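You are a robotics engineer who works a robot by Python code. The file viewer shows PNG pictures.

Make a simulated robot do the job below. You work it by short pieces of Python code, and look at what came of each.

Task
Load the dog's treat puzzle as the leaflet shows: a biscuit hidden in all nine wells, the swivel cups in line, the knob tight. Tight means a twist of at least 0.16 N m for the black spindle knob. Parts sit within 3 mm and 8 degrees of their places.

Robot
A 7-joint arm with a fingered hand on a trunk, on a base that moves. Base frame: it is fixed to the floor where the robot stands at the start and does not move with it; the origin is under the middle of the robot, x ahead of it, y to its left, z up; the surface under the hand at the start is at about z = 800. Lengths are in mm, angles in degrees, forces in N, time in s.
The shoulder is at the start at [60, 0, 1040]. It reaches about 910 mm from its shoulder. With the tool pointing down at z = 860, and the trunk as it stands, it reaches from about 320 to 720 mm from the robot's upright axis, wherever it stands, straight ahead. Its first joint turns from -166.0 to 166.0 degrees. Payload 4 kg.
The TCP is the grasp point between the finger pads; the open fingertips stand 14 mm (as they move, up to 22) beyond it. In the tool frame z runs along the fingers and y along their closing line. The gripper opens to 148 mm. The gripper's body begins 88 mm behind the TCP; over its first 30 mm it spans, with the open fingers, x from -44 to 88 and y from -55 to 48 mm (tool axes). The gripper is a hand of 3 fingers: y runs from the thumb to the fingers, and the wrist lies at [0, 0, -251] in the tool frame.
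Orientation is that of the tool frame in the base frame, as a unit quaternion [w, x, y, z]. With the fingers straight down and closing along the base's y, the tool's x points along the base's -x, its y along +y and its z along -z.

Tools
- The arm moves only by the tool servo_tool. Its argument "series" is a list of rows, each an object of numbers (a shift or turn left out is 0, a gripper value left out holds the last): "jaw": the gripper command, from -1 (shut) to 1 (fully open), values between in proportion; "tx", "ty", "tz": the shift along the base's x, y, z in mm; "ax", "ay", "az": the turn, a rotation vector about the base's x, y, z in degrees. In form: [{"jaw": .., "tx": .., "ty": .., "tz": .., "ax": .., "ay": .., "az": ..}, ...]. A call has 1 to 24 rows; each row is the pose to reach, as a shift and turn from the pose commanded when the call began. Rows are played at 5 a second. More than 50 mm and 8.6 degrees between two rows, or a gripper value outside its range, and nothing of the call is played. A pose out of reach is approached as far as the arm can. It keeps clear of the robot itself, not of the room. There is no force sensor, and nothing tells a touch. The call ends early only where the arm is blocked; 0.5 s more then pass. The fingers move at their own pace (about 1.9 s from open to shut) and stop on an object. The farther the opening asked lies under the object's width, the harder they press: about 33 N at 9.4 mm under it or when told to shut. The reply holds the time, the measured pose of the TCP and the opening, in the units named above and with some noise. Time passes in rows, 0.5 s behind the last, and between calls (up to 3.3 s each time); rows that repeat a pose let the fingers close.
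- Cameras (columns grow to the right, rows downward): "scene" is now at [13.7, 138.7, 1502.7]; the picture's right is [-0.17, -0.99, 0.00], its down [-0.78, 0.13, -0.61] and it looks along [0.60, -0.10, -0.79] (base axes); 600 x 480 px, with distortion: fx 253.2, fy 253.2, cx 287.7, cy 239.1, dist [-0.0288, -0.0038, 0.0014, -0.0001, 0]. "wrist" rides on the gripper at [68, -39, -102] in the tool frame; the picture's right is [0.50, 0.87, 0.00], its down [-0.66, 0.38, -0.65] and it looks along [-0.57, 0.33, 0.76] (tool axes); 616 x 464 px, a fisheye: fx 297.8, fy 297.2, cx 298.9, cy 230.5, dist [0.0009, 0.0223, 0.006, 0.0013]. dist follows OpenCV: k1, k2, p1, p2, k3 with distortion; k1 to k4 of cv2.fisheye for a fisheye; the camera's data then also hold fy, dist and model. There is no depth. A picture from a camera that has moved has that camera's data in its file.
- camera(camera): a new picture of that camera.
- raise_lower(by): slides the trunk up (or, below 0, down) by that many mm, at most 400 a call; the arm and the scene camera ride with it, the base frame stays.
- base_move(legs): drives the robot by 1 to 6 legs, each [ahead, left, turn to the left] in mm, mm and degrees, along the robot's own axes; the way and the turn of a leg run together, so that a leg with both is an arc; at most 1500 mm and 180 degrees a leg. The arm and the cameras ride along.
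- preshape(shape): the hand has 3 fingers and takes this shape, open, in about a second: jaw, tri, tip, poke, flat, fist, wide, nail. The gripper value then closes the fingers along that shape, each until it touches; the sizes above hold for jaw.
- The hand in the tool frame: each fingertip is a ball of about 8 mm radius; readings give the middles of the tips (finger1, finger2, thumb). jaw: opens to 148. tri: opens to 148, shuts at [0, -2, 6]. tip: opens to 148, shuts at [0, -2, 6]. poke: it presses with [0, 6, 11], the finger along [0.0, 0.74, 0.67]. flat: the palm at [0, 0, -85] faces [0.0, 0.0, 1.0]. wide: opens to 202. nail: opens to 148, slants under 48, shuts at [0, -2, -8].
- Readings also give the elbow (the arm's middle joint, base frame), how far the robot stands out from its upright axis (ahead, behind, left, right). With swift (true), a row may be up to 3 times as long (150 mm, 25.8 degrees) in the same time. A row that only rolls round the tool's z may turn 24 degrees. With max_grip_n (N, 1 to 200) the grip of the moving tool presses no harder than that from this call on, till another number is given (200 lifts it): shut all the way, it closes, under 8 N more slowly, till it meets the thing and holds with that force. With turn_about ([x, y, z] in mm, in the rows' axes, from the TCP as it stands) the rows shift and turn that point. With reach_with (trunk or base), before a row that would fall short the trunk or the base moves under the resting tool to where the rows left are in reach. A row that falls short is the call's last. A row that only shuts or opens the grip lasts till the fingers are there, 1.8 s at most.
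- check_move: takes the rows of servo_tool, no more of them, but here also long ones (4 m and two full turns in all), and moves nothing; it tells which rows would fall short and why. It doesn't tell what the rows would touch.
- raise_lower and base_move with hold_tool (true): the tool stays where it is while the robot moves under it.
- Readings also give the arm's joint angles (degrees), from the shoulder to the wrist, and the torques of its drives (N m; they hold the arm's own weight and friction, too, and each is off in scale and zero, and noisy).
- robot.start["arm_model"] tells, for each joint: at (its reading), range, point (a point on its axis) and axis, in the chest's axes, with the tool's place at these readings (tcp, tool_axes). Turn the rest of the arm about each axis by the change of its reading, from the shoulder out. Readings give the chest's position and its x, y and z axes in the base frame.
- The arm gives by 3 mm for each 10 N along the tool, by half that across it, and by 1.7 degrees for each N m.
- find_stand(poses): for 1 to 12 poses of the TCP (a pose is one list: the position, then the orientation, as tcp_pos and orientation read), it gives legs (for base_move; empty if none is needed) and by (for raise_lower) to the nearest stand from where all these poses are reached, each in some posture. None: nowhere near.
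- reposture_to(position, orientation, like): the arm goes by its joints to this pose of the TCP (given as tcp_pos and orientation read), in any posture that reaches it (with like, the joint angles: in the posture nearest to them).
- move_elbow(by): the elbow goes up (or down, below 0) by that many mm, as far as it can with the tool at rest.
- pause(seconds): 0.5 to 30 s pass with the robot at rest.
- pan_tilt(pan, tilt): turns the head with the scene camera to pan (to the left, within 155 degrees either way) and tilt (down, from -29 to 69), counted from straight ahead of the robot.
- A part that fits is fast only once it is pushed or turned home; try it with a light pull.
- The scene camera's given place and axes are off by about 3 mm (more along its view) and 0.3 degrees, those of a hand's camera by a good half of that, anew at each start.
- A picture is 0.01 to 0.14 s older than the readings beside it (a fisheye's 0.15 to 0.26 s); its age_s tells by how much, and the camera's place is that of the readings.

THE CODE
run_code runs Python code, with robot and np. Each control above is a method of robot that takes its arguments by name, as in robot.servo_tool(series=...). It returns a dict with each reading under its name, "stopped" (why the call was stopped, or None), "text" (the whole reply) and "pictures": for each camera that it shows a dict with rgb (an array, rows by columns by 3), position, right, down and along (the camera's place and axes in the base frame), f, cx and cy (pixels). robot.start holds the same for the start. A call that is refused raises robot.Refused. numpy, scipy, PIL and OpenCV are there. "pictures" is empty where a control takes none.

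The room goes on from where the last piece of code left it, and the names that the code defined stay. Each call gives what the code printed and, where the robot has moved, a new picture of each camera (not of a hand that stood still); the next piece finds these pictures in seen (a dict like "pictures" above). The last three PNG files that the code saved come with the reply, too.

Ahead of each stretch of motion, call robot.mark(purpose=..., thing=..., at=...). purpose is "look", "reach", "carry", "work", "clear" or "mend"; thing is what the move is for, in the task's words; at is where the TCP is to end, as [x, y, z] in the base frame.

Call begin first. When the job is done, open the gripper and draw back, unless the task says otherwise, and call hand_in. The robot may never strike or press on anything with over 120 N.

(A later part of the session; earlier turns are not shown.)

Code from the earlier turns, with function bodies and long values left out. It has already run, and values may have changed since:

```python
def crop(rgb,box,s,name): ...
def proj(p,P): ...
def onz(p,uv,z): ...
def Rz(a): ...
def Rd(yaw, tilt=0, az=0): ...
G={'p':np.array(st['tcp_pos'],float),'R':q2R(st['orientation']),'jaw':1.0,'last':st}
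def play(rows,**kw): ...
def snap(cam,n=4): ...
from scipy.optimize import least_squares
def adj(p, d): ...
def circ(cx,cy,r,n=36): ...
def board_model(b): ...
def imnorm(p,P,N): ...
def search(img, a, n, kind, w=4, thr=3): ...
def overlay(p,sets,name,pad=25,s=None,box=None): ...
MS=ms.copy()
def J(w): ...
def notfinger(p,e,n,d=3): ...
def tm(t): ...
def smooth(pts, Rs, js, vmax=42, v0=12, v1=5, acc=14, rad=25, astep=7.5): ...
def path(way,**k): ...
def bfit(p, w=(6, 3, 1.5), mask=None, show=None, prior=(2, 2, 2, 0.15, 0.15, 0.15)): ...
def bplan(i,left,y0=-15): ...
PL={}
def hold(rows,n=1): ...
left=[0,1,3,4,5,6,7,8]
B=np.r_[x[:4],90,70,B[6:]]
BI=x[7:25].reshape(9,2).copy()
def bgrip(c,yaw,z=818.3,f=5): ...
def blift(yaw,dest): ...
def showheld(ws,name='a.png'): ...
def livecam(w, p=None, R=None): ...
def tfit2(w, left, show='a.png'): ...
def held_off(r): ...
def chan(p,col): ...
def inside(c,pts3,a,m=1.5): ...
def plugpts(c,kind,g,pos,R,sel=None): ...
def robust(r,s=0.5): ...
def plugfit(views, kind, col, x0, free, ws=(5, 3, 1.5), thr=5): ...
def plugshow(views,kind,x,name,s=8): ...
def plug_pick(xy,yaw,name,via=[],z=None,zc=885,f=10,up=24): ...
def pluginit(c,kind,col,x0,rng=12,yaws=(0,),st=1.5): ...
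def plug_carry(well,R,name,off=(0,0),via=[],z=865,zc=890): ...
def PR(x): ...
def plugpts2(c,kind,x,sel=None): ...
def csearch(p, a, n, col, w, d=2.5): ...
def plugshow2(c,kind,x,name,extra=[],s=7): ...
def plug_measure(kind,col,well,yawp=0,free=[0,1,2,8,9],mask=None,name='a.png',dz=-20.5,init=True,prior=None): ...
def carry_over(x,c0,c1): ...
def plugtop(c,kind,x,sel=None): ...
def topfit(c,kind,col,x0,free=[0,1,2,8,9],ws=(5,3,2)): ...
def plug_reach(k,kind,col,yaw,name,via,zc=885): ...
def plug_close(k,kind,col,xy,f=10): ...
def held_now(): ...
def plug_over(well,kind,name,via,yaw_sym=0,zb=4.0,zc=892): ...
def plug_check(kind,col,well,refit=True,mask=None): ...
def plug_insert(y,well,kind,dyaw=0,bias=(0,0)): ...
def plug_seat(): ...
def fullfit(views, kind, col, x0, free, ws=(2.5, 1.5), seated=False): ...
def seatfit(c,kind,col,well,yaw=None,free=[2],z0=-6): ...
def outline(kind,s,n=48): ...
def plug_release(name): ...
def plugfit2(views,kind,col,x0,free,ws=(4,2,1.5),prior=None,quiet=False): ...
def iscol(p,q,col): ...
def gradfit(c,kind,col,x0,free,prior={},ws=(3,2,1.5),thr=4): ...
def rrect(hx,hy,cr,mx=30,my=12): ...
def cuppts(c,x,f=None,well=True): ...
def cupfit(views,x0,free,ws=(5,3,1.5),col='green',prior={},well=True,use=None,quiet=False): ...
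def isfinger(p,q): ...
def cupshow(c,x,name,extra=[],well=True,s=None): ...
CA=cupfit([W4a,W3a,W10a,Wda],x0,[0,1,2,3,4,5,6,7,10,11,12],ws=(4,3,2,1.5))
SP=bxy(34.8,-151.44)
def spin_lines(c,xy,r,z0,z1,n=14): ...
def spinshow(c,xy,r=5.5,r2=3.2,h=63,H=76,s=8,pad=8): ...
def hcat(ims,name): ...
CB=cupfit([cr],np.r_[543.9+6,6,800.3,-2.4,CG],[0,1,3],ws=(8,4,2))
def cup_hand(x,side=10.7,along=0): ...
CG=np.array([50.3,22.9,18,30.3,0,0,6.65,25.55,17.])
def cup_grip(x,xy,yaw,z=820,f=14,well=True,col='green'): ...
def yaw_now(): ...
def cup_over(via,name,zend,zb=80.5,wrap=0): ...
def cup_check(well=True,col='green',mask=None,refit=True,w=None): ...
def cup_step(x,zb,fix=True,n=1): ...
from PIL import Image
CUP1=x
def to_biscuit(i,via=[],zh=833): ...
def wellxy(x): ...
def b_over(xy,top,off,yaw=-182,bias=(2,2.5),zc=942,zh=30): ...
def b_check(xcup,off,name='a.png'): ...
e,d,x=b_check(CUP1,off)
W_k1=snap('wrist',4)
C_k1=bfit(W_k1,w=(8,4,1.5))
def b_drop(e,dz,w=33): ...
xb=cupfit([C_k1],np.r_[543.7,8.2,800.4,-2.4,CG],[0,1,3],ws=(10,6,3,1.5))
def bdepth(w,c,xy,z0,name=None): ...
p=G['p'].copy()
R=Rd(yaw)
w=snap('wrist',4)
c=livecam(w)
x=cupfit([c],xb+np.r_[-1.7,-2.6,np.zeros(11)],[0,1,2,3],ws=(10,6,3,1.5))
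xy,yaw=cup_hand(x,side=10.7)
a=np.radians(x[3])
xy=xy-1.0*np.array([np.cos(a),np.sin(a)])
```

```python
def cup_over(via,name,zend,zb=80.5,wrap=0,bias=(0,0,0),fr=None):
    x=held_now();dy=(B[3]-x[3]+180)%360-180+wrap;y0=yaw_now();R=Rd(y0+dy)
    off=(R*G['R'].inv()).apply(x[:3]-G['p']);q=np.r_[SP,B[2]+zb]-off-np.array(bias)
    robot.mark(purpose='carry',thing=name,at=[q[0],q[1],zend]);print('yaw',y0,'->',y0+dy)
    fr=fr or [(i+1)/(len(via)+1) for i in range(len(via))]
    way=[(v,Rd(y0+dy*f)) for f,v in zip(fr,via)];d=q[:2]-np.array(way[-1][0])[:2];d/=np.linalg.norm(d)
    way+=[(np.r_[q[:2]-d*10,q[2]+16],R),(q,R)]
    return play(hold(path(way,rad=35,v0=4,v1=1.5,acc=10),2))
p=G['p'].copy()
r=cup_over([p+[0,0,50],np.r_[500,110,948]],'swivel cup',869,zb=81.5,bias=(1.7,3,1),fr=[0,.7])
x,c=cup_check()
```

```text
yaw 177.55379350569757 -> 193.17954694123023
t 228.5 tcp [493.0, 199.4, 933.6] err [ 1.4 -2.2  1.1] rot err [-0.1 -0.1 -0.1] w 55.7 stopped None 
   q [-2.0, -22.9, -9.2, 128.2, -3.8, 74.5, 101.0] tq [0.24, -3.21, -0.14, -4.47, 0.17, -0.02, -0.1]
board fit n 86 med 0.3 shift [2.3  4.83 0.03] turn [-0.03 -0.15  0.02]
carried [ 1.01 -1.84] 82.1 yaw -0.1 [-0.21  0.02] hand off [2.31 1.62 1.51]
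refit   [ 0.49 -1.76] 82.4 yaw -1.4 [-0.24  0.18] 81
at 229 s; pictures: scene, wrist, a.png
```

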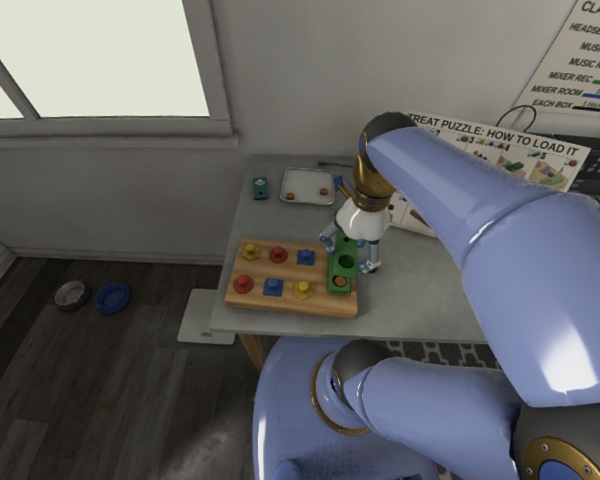

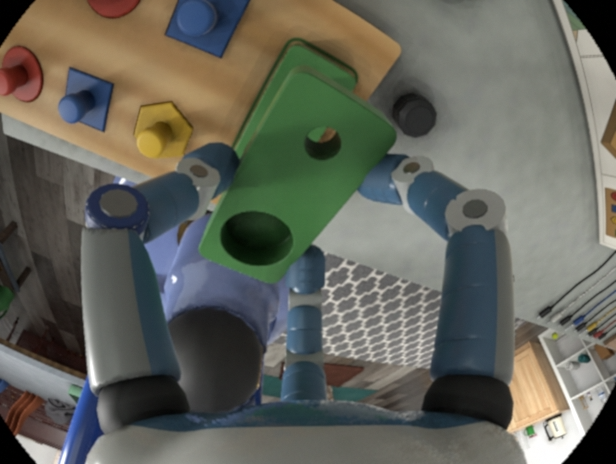

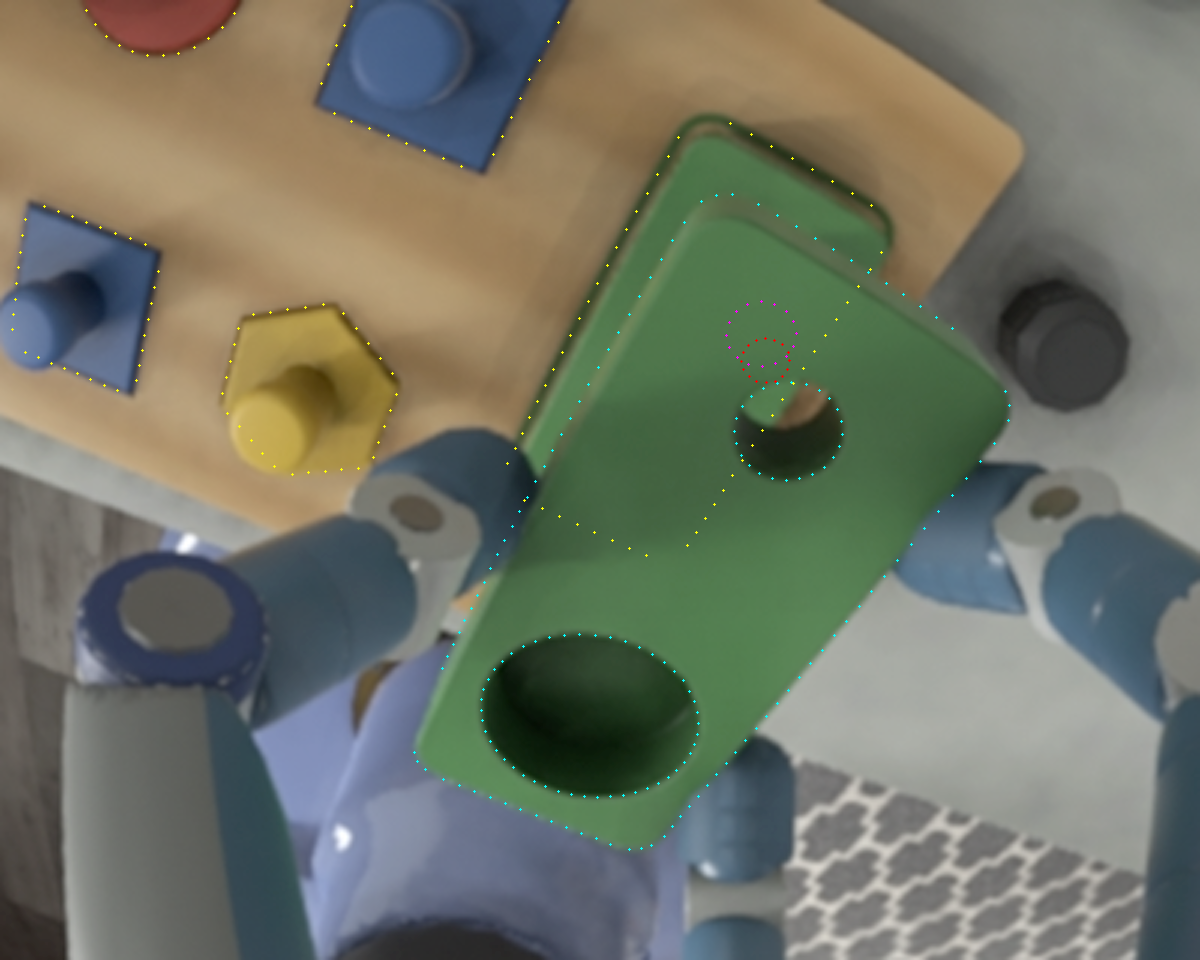

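```python
def cup_step(x,zb,fix=True,n=1,turn=True,c=None):
    dy=-((x[3]-B[3]+180)%360-180) if turn else 0;R=Rz(dy)*G['R']
    arm=x[:3]-(G['p']+(c['position']-livecam(c)['position'] if c is not None else 0));sh=arm-Rz(dy).apply(arm)
    d=(np.r_[SP-x[:2],0] if fix else np.zeros(3))+sh;p=G['p']+d;e=p+[0,0,zb-(x[2]-B[2])]
    rows=([(p-[0,0,1],R,-1)] if np.linalg.norm(d)>1 else [])+smooth([p-[0,0,1],e],[R,R],[-1,-1],v0=4,v1=2,acc=4,vmax=14)
    return play(hold(rows,n))
r=cup_step(x,66.5,c=c)
x,c=cup_check()
```

```text
t 229.8 tcp [492.0, 203.4, 917.9] err [0.5 0.7 1.3] rot err [-0.1 -0.   0. ] w 56.1 stopped None 
   q [-2.2, -22.3, -9.2, 130.6, -3.8, 71.5, 99.9] tq [-0.06, -2.6, 0.12, -4.47, 0.11, 0.05, -0.01]
board fit n 70 med 0.16 shift [1.63 3.76 1.46] turn [ 0.05 -0.09  0.02]
carried [-0.65  1.09] 67.0 yaw 0.1 [-0.23  0.22] hand off [1.7  2.7  2.03]
refit   [-0.58  1.41] 67.4 yaw 0.1 [-0.38 -0.27] 86
at 230 s; pictures: scene, wrist, a.png
```

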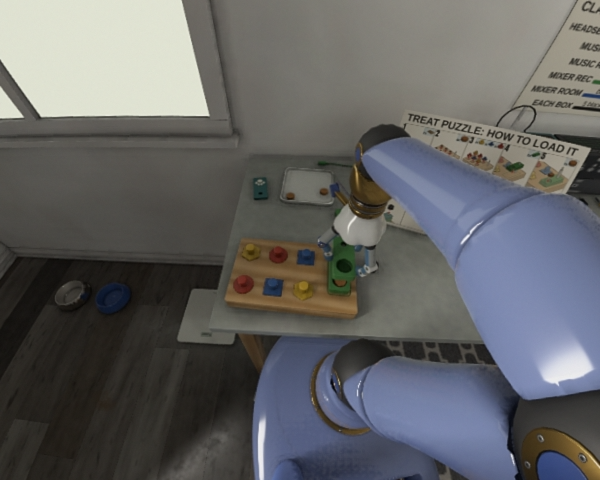

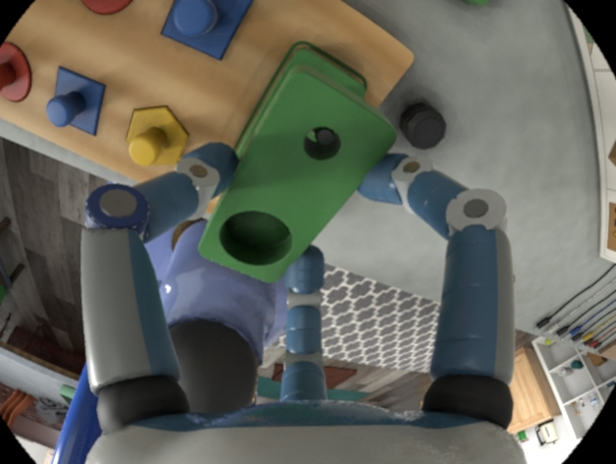

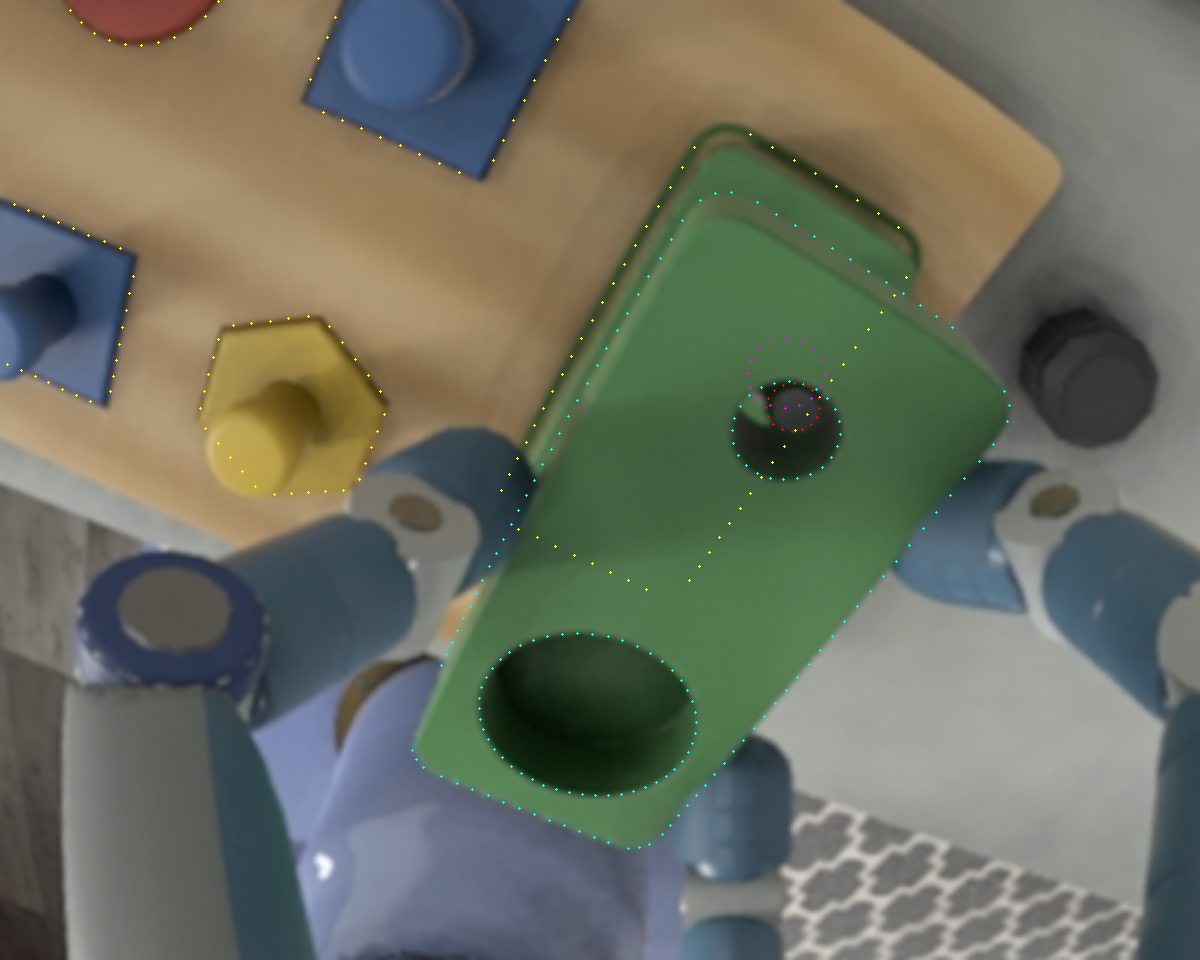

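```python
x2=x.copy();x2[:2]=SP+(x[:2]-SP)*0.8
r=cup_step(x2,56,c=c,turn=False)
x,c=cup_check()
```

```text
t 230.9 tcp [492.0, 201.2, 905.6] err [ 0.1 -0.3  0.4] rot err [-0.1 -0.   0. ] w 56.1 stopped None 
   q [-2.0, -21.7, -9.5, 132.3, -3.8, 69.2, 99.5] tq [-0.15, -3.17, -0.01, -4.26, 0.08, -0.03, -0.05]
board fit n 66 med 0.17 shift [1.65 4.84 0.98] turn [ 0.03 -0.07 -0.06]
carried [0.68 0.02] 55.5 yaw 0.0 [-0.28 -0.22] hand off [2.66 2.22 1.57]
refit   [0.78 0.3 ] 55.8 yaw 0.2 [-0.13 -0.39] 89
at 231 s; pictures: scene, wrist, a.png
```

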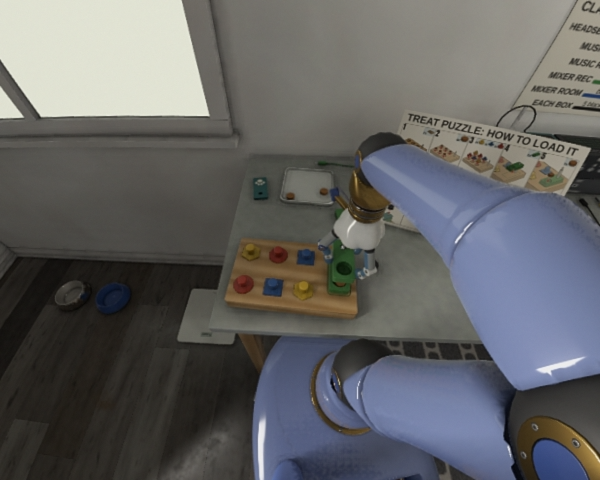

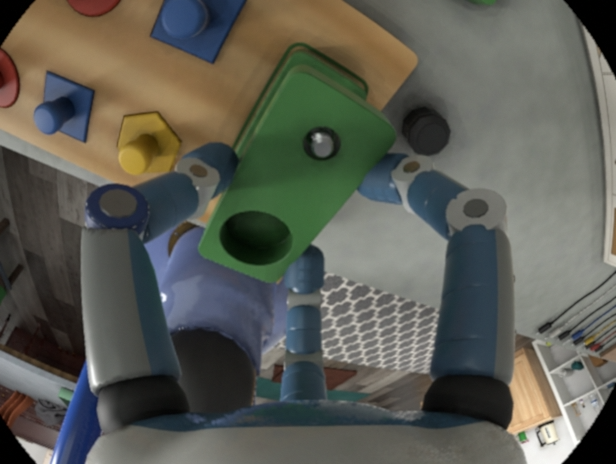

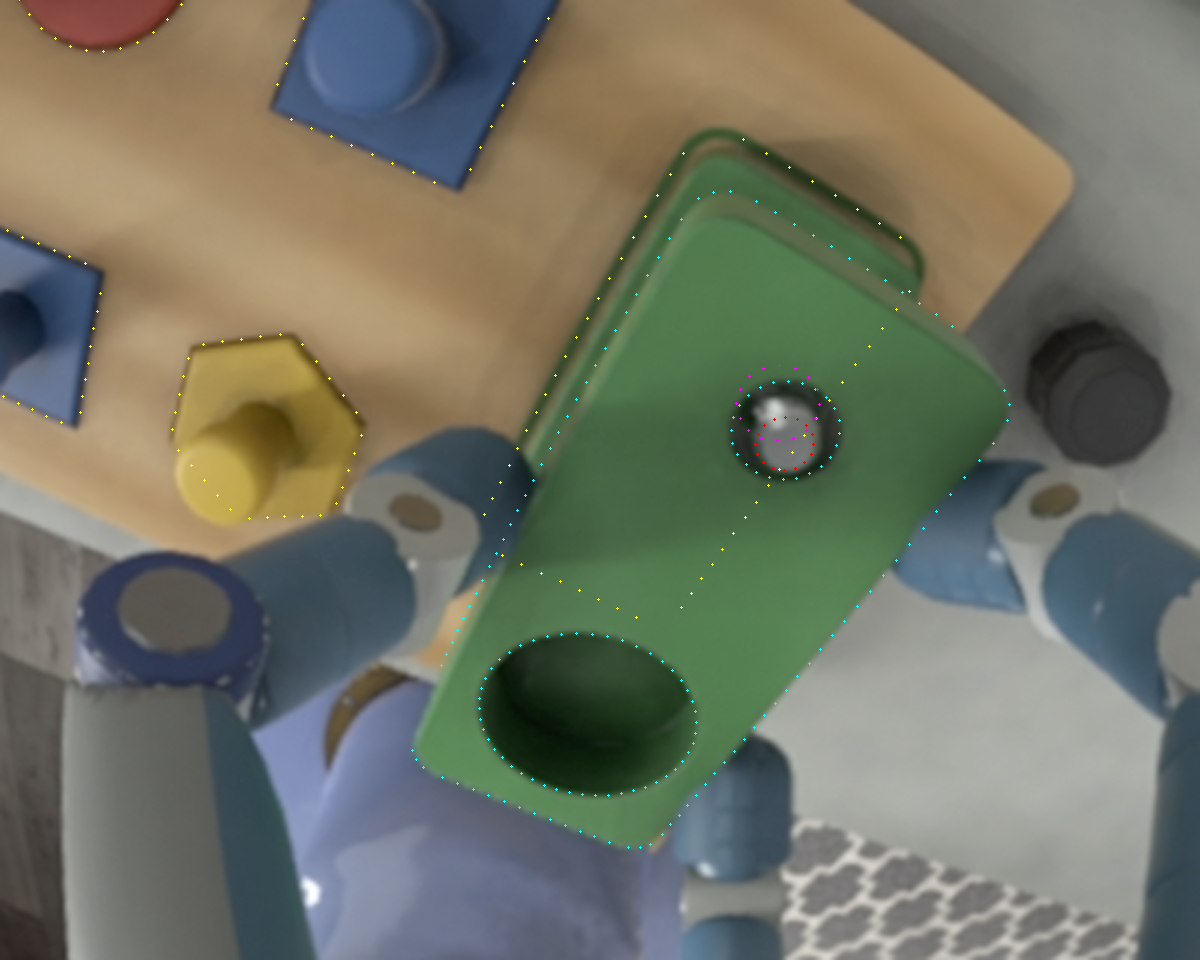

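```python
x2=x.copy();x2[:2]=SP+(x[:2]-SP)*0.5
r=cup_step(x2,18.3,c=c,turn=False)
x,c=cup_check()
```

```text
t 232.5 tcp [491.7, 199.4, 868.6] err [ 0.1 -2.   0.9] rot err [-0. -0.  0.] w 54.7 stopped None 
   q [-1.6, -19.5, -9.9, 137.5, -3.7, 61.7, 99.1] tq [-0.13, -1.66, 0.17, -3.41, 0.03, -0.72, -0.06]
board fit n 37 med 0.22 shift [1.55 3.89 0.21] turn [-0.03 -0.09 -0.21]
carried [-0.11 -0.27] 18.6 yaw 0.1 [-0.09 -0.44] hand off [2.14 1.67 1.92]
refit   [-1.14 -2.17] 16.2 yaw -1.0 [-0.63  0.93] 87
at 233 s; pictures: scene, wrist, a.png
```

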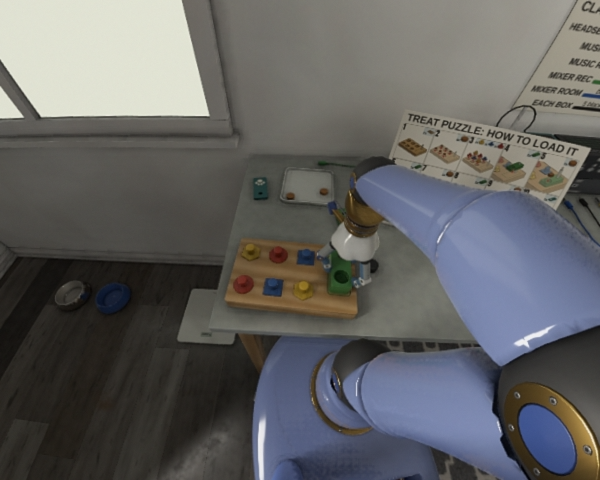

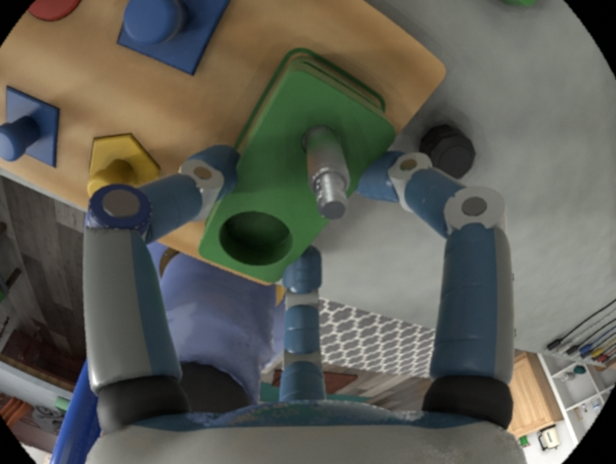

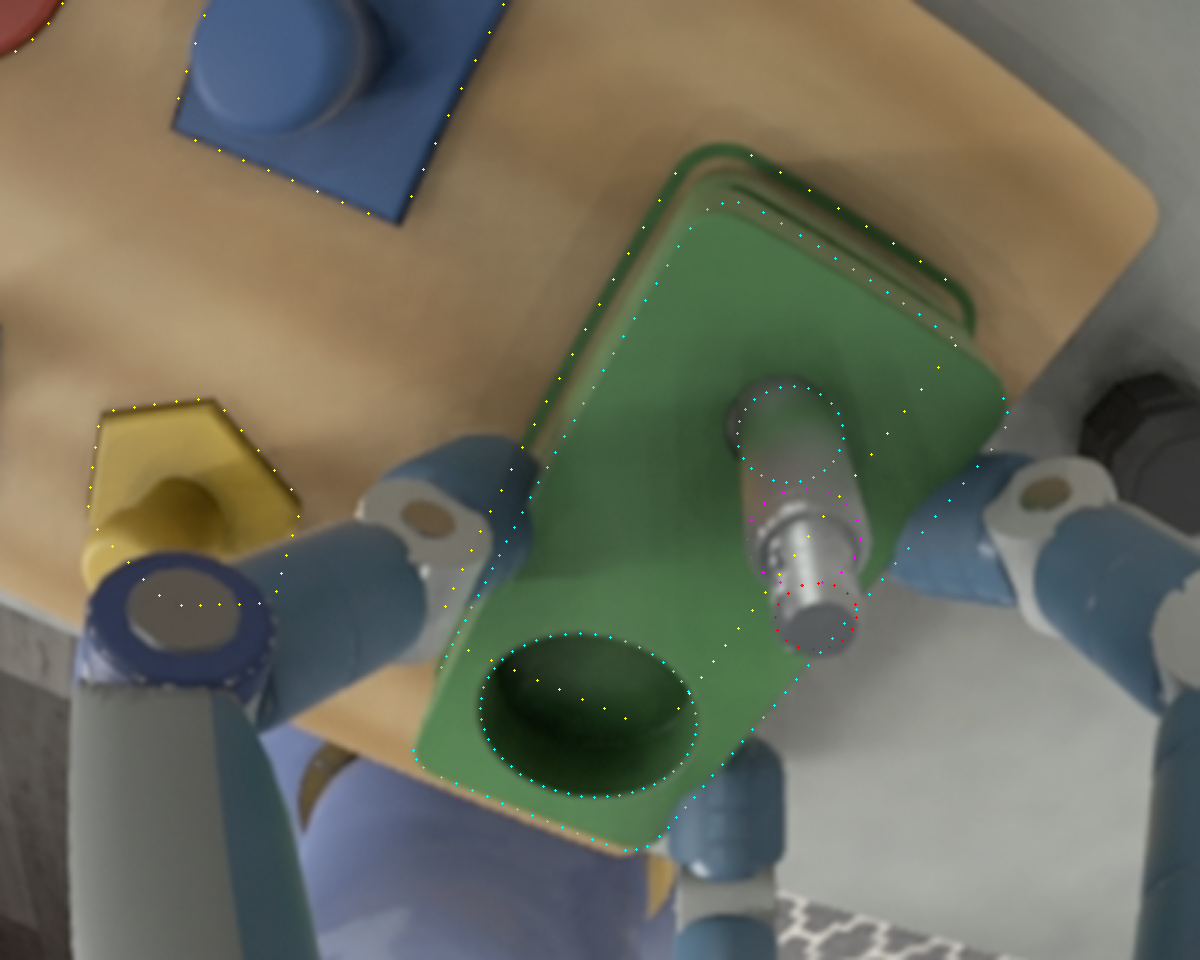

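```python
print(G['last']['fingertips'])
def cup_release(z=945,wd=74):
    p=G['p'].copy();R=G['R']
    rows=[(p,R,J(wd))]+smooth([p,np.r_[p[:2],z]],[R,R],[J(wd),J(wd)],v0=6,v1=8,acc=12)
    return play(rows)
def stack_check(k,name='a.png',x0=None,col='green',well=True):
    w=snap('wrist',4);c=bfit(w,w=(8,4,1.5));x0=np.r_[SP,B[2]+18*k,B[3],CG] if x0 is None else x0
    x=cupfit([c],x0,[0,1,2,3],ws=(4,2,1.5),col=col,well=well);print('cup',x[:2]-SP,x[2]-B[2],x[3]-B[3],'hand off',c['position']-livecam(w)['position'])
    overlay(c,[(cuppts(c,x,well=well)[0],(0,255,255)),(board_model(B)[0],(255,255,0))],name,box=(140,0,420,260),s=4);return x,w,c
robot.mark(purpose='clear',thing='swivel cup',at=[*G['p'][:2],940])
r=cup_release(940)
CUP2,w,c=stack_check(1);W_sp2=(w,c)
```

```text
[[27.1, 15.5, 5.1], [-27.6, 17.0, 4.9], [0.4, -37.0, 6.0]]
t 235.3 tcp [492.2, 201.4, 941.0] err [0.6 0.  1. ] rot err [-0.1 -0.1  0. ] w 73.8 stopped None 
   q [-3.0, -23.2, -9.5, 127.0, -3.9, 75.8, 100.1] tq [0.0, -1.81, 0.13, -4.63, 0.12, 0.0, 0.02]
board fit n 84 med 0.24 shift [ 1.63  4.36 -1.03] turn [-0.13 -0.16  0.06]
[521.61 219.58 851.1   15.02  50.3   22.9   18.    30.3    0.     0.     6.65  25.55  17.  ] [[88, 4, 48]] rms 1.05 sd [0.08 0.09 0.17 0.09]
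cup [-0.31 -0.45] 16.67599488738017 1.3601687431367075 hand off [1.72 3.68 0.57]
at 235 s; pictures: scene, wrist, a.png
```

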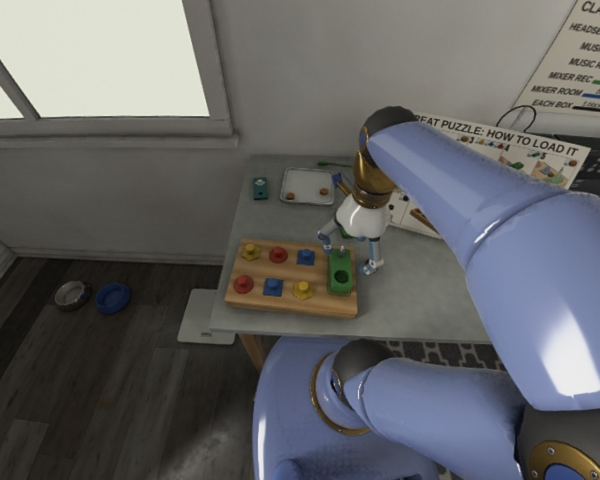

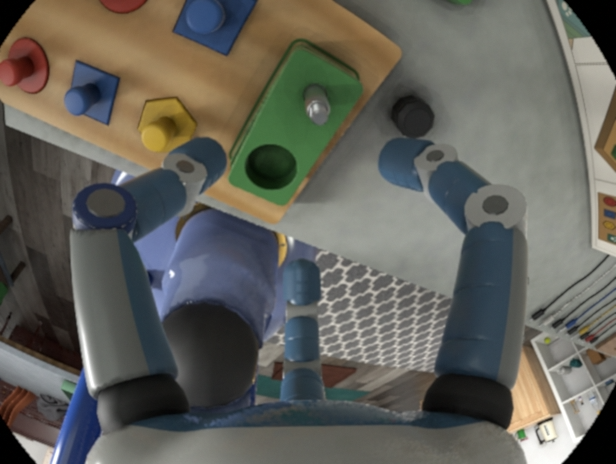

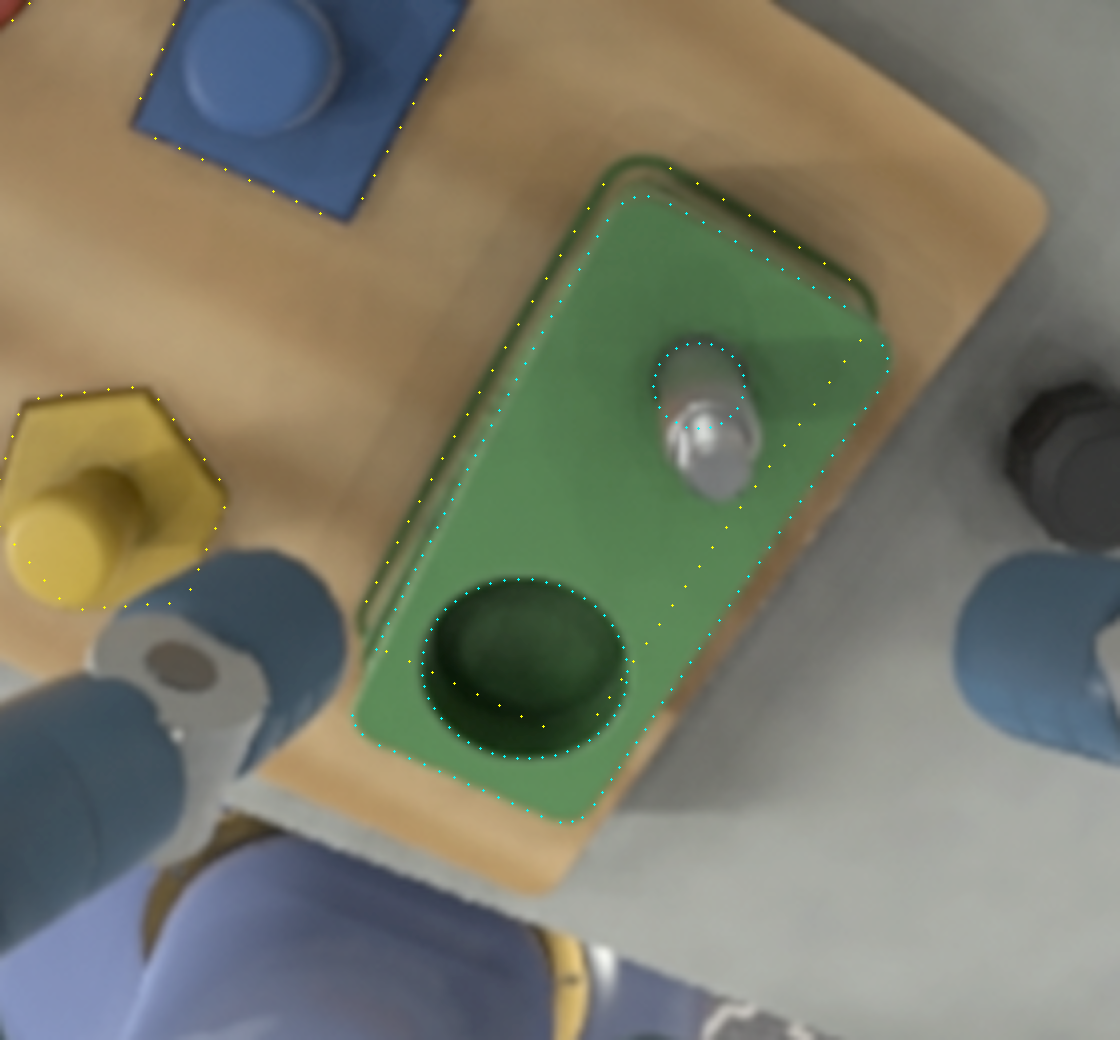

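```python
x0=CUP2.copy();x0[2]=B[2]+17.6;CUP2=cupfit([c],x0,[0,1,3],ws=(3,2,1.5))
PL[3]=bplan(3,left,-165);print(PL[3])
BI0={i:BI[i].copy() for i in left}
s_,yaw,dx,dy,wd,cl_=PL[3];PL[3]=(s_,yaw,dx-2.6,dy-1.7,wd,cl_)
r=to_biscuit(3,via=[(np.r_[620,256,942],Rd(-165),J(45))])
w=snap('wrist',4);d=tfit2(w,left)
```

```text
[522.06 220.06 852.02  15.17  50.3   22.9   18.    30.3    0.     0.     6.65  25.55  17.  ] [[88, 6, 48]] rms 1.06 sd [0.05 0.06 0.08]
(np.float64(3.570300999541288), np.int64(-165), np.float64(0.0), np.float64(0.0), 30, array([ 4.2,  3.5, 50. ]))
t 238.2 tcp [792.2, 323.5, 833.5] err [ 1.3 -1.2  0.5] rot err [-0.1 -0.  -0.1] w 31.0 stopped None 
   q [1.9, 37.7, -11.1, 72.0, 7.1, 70.9, 91.4] tq [-0.07, -19.26, -1.27, -4.18, 0.09, -0.09, -0.05]
hand is off the commanded place by [3.36 2.06 0.21] 63
at 238 s; pictures: scene, wrist, a.png
```

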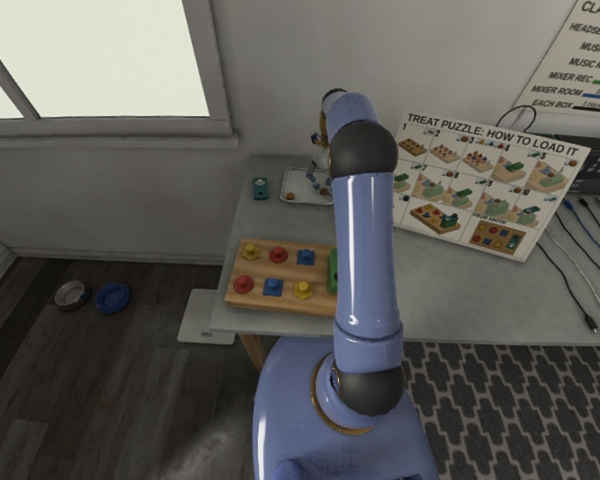

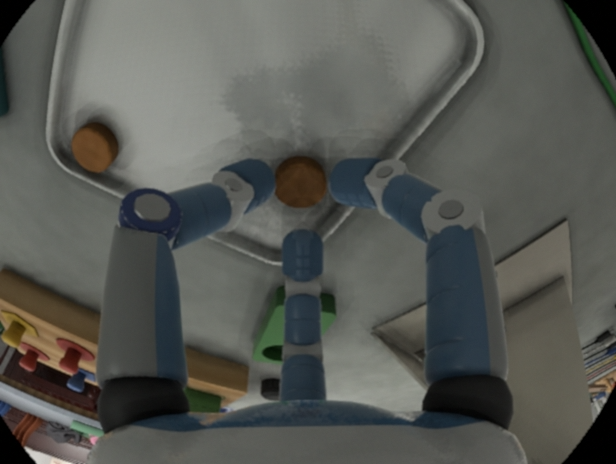

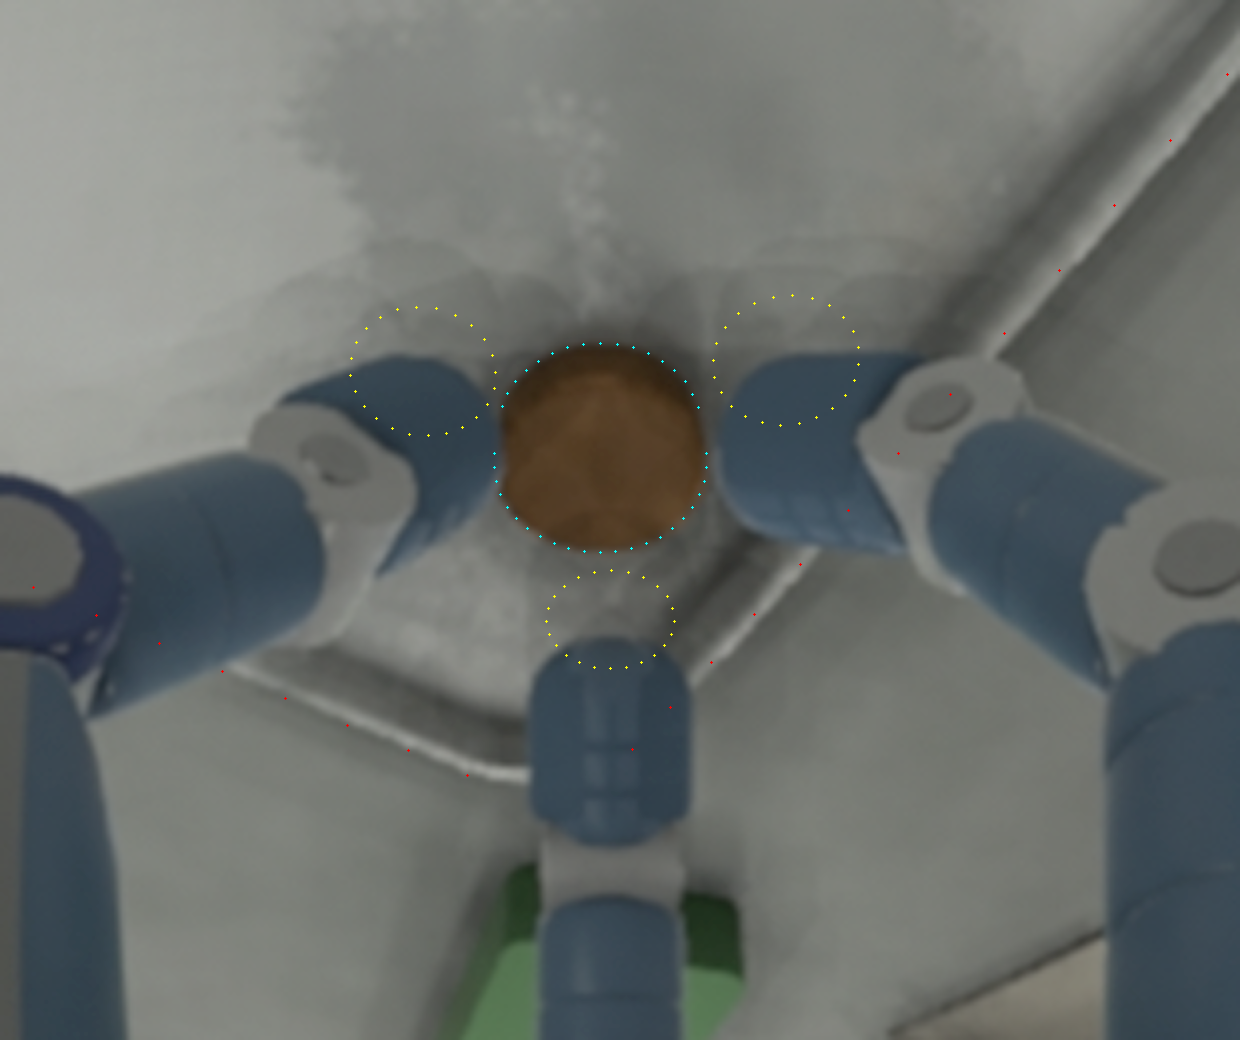

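```python
r=bgrip(BI[3]-d[:2],PL[3][1],z=818.2)
r,Wl=blift(PL[3][1],[*wellxy(CUP2),886]);showheld([Wl]);off=held_off(r)
```

```text
t 239.8 tcp [791.0, 323.7, 819.3] err [ 0.9 -0.7  1.1] rot err [ 0.  -0.1 -0.1] w 18.2 stopped None 
   q [1.9, 38.0, -11.1, 74.0, 7.3, 68.5, 91.2] tq [0.1, -17.62, -1.57, -3.68, -0.14, 0.12, 0.0]
[[17.2, 9.9, 6.0], [-16.0, 10.1, 5.8], [-0.1, -17.5, 7.4]]
t 241.1 tcp [789.5, 323.2, 844.5] err [-0.6 -1.2  0.3] rot err [-0.1 -0.1 -0.1] w 21.5 stopped None 
   q [1.8, 36.9, -11.3, 71.5, 7.0, 72.2, 91.5] tq [0.2, -18.28, -1.06, -4.61, 0.05, 0.12, -0.01]
[[15.9, 8.0, 4.5], [-17.1, 9.4, 5.3], [0.3, -16.7, 6.3]]
centre [-0.92  1.34] radius 20.078970710525653
at 241 s; pictures: scene, wrist, a.png
```

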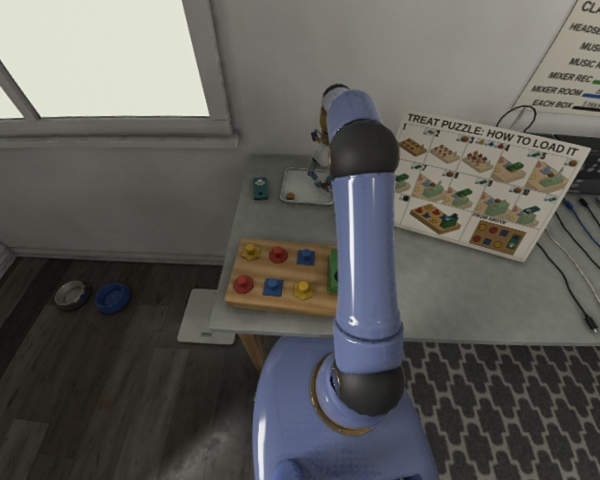

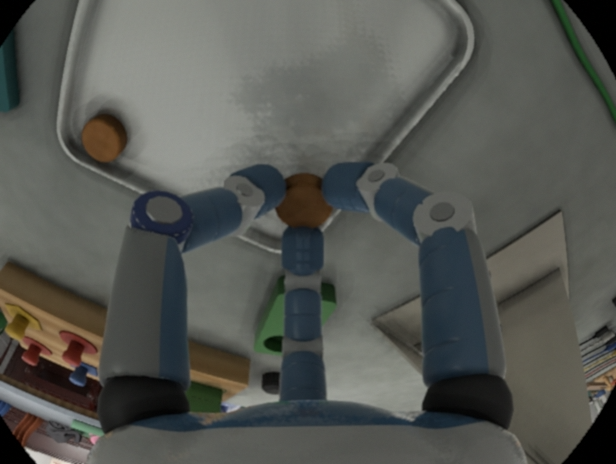

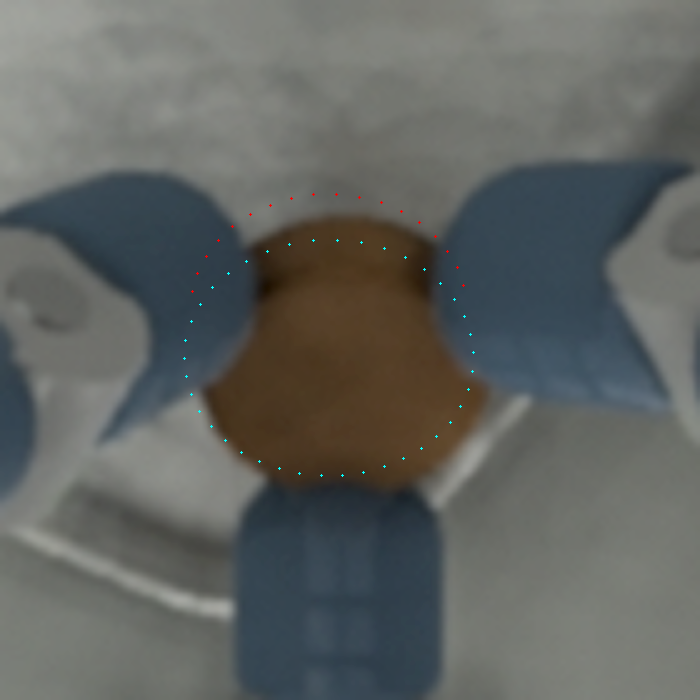

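```python
left.remove(3);off=(-0.2,1.6)
r=b_over(wellxy(CUP2),870.2,off,yaw=-178,bias=(1.7,3.0),zc=940,zh=28)
e,d,x=b_check(CUP2,off)
```

```text
t 244.1 tcp [468.2, 204.4, 897.6] err [ 1.6  0.3 -0.6] rot err [ 0.  -0.2  0.1] w 22.4 stopped None 
   q [-4.1, -25.9, -8.3, 136.6, -3.8, 68.9, 115.5] tq [-0.2, -1.94, 0.24, -4.48, 0.1, 0.01, -0.02]
board fit n 79 med 0.23 shift [2.07 5.24 0.7 ] turn [-0.05 -0.08 -0.08]
hand off [1.91 2.54 0.5 ] cup [0.39 0.  ] 1.3112105815082966 74
biscuit - well [ 0.01 -0.61] tcp over top 28.675973607584183
at 244 s; pictures: scene, wrist, a.png
```

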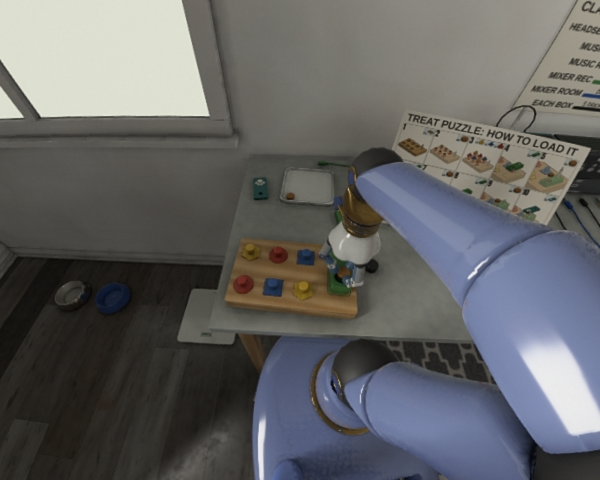

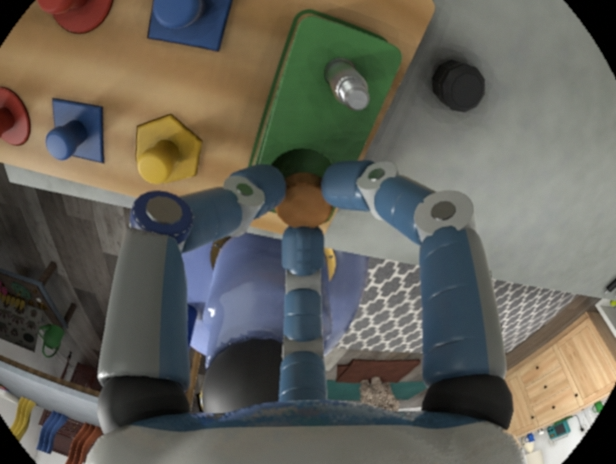

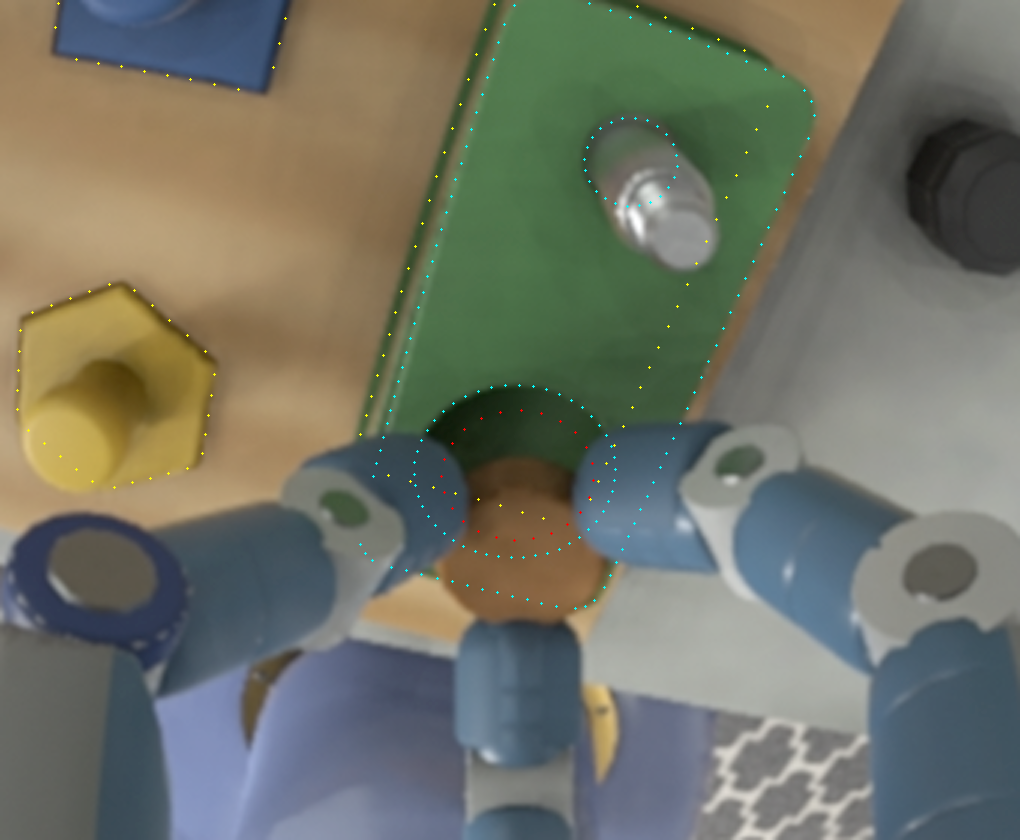

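```python
W_k2=snap('wrist',4);C_k2=bfit(W_k2,w=(8,4,1.5))
w=b_drop(e,-12.2)
c=bfit(w,w=(8,4,1.5));print(bdepth(w,c,wellxy(CUP2),865,None))
s=snap('scene',4);cs=adj(s,MS)
Image.fromarray(s['rgb'][90:280,270:470]).resize((1000,950),Image.BICUBIC).save('b.png')
print(onz(cs,np.array([[370,218.]]),800.5), onz(cs,np.array([[404,112.]]),1065))
```

```text
board fit n 79 med 0.17 shift [2.09 5.28 0.75] turn [-0.07 -0.07 -0.08]
t 246.0 tcp [468.0, 204.0, 886.0] err [ 1.4 -0.7  0. ] rot err [ 0.  -0.2  0.1] w 33.3 stopped None 
   q [-4.0, -25.2, -8.4, 138.3, -3.8, 66.5, 115.4] tq [0.17, -1.35, -0.17, -4.15, 0.08, 0.02, -0.04]
board fit n 66 med 0.25 shift [2.25 4.37 0.6 ] turn [-0.1  -0.07 -0.05]
(array([465.02, 202.67, 861.5 ]), np.int64(36))
[[737.13 164.94 800.5 ]] [[ 866.7   164.48 1065.  ]]
at 246 s; pictures: scene, wrist, a.png, b.png
```

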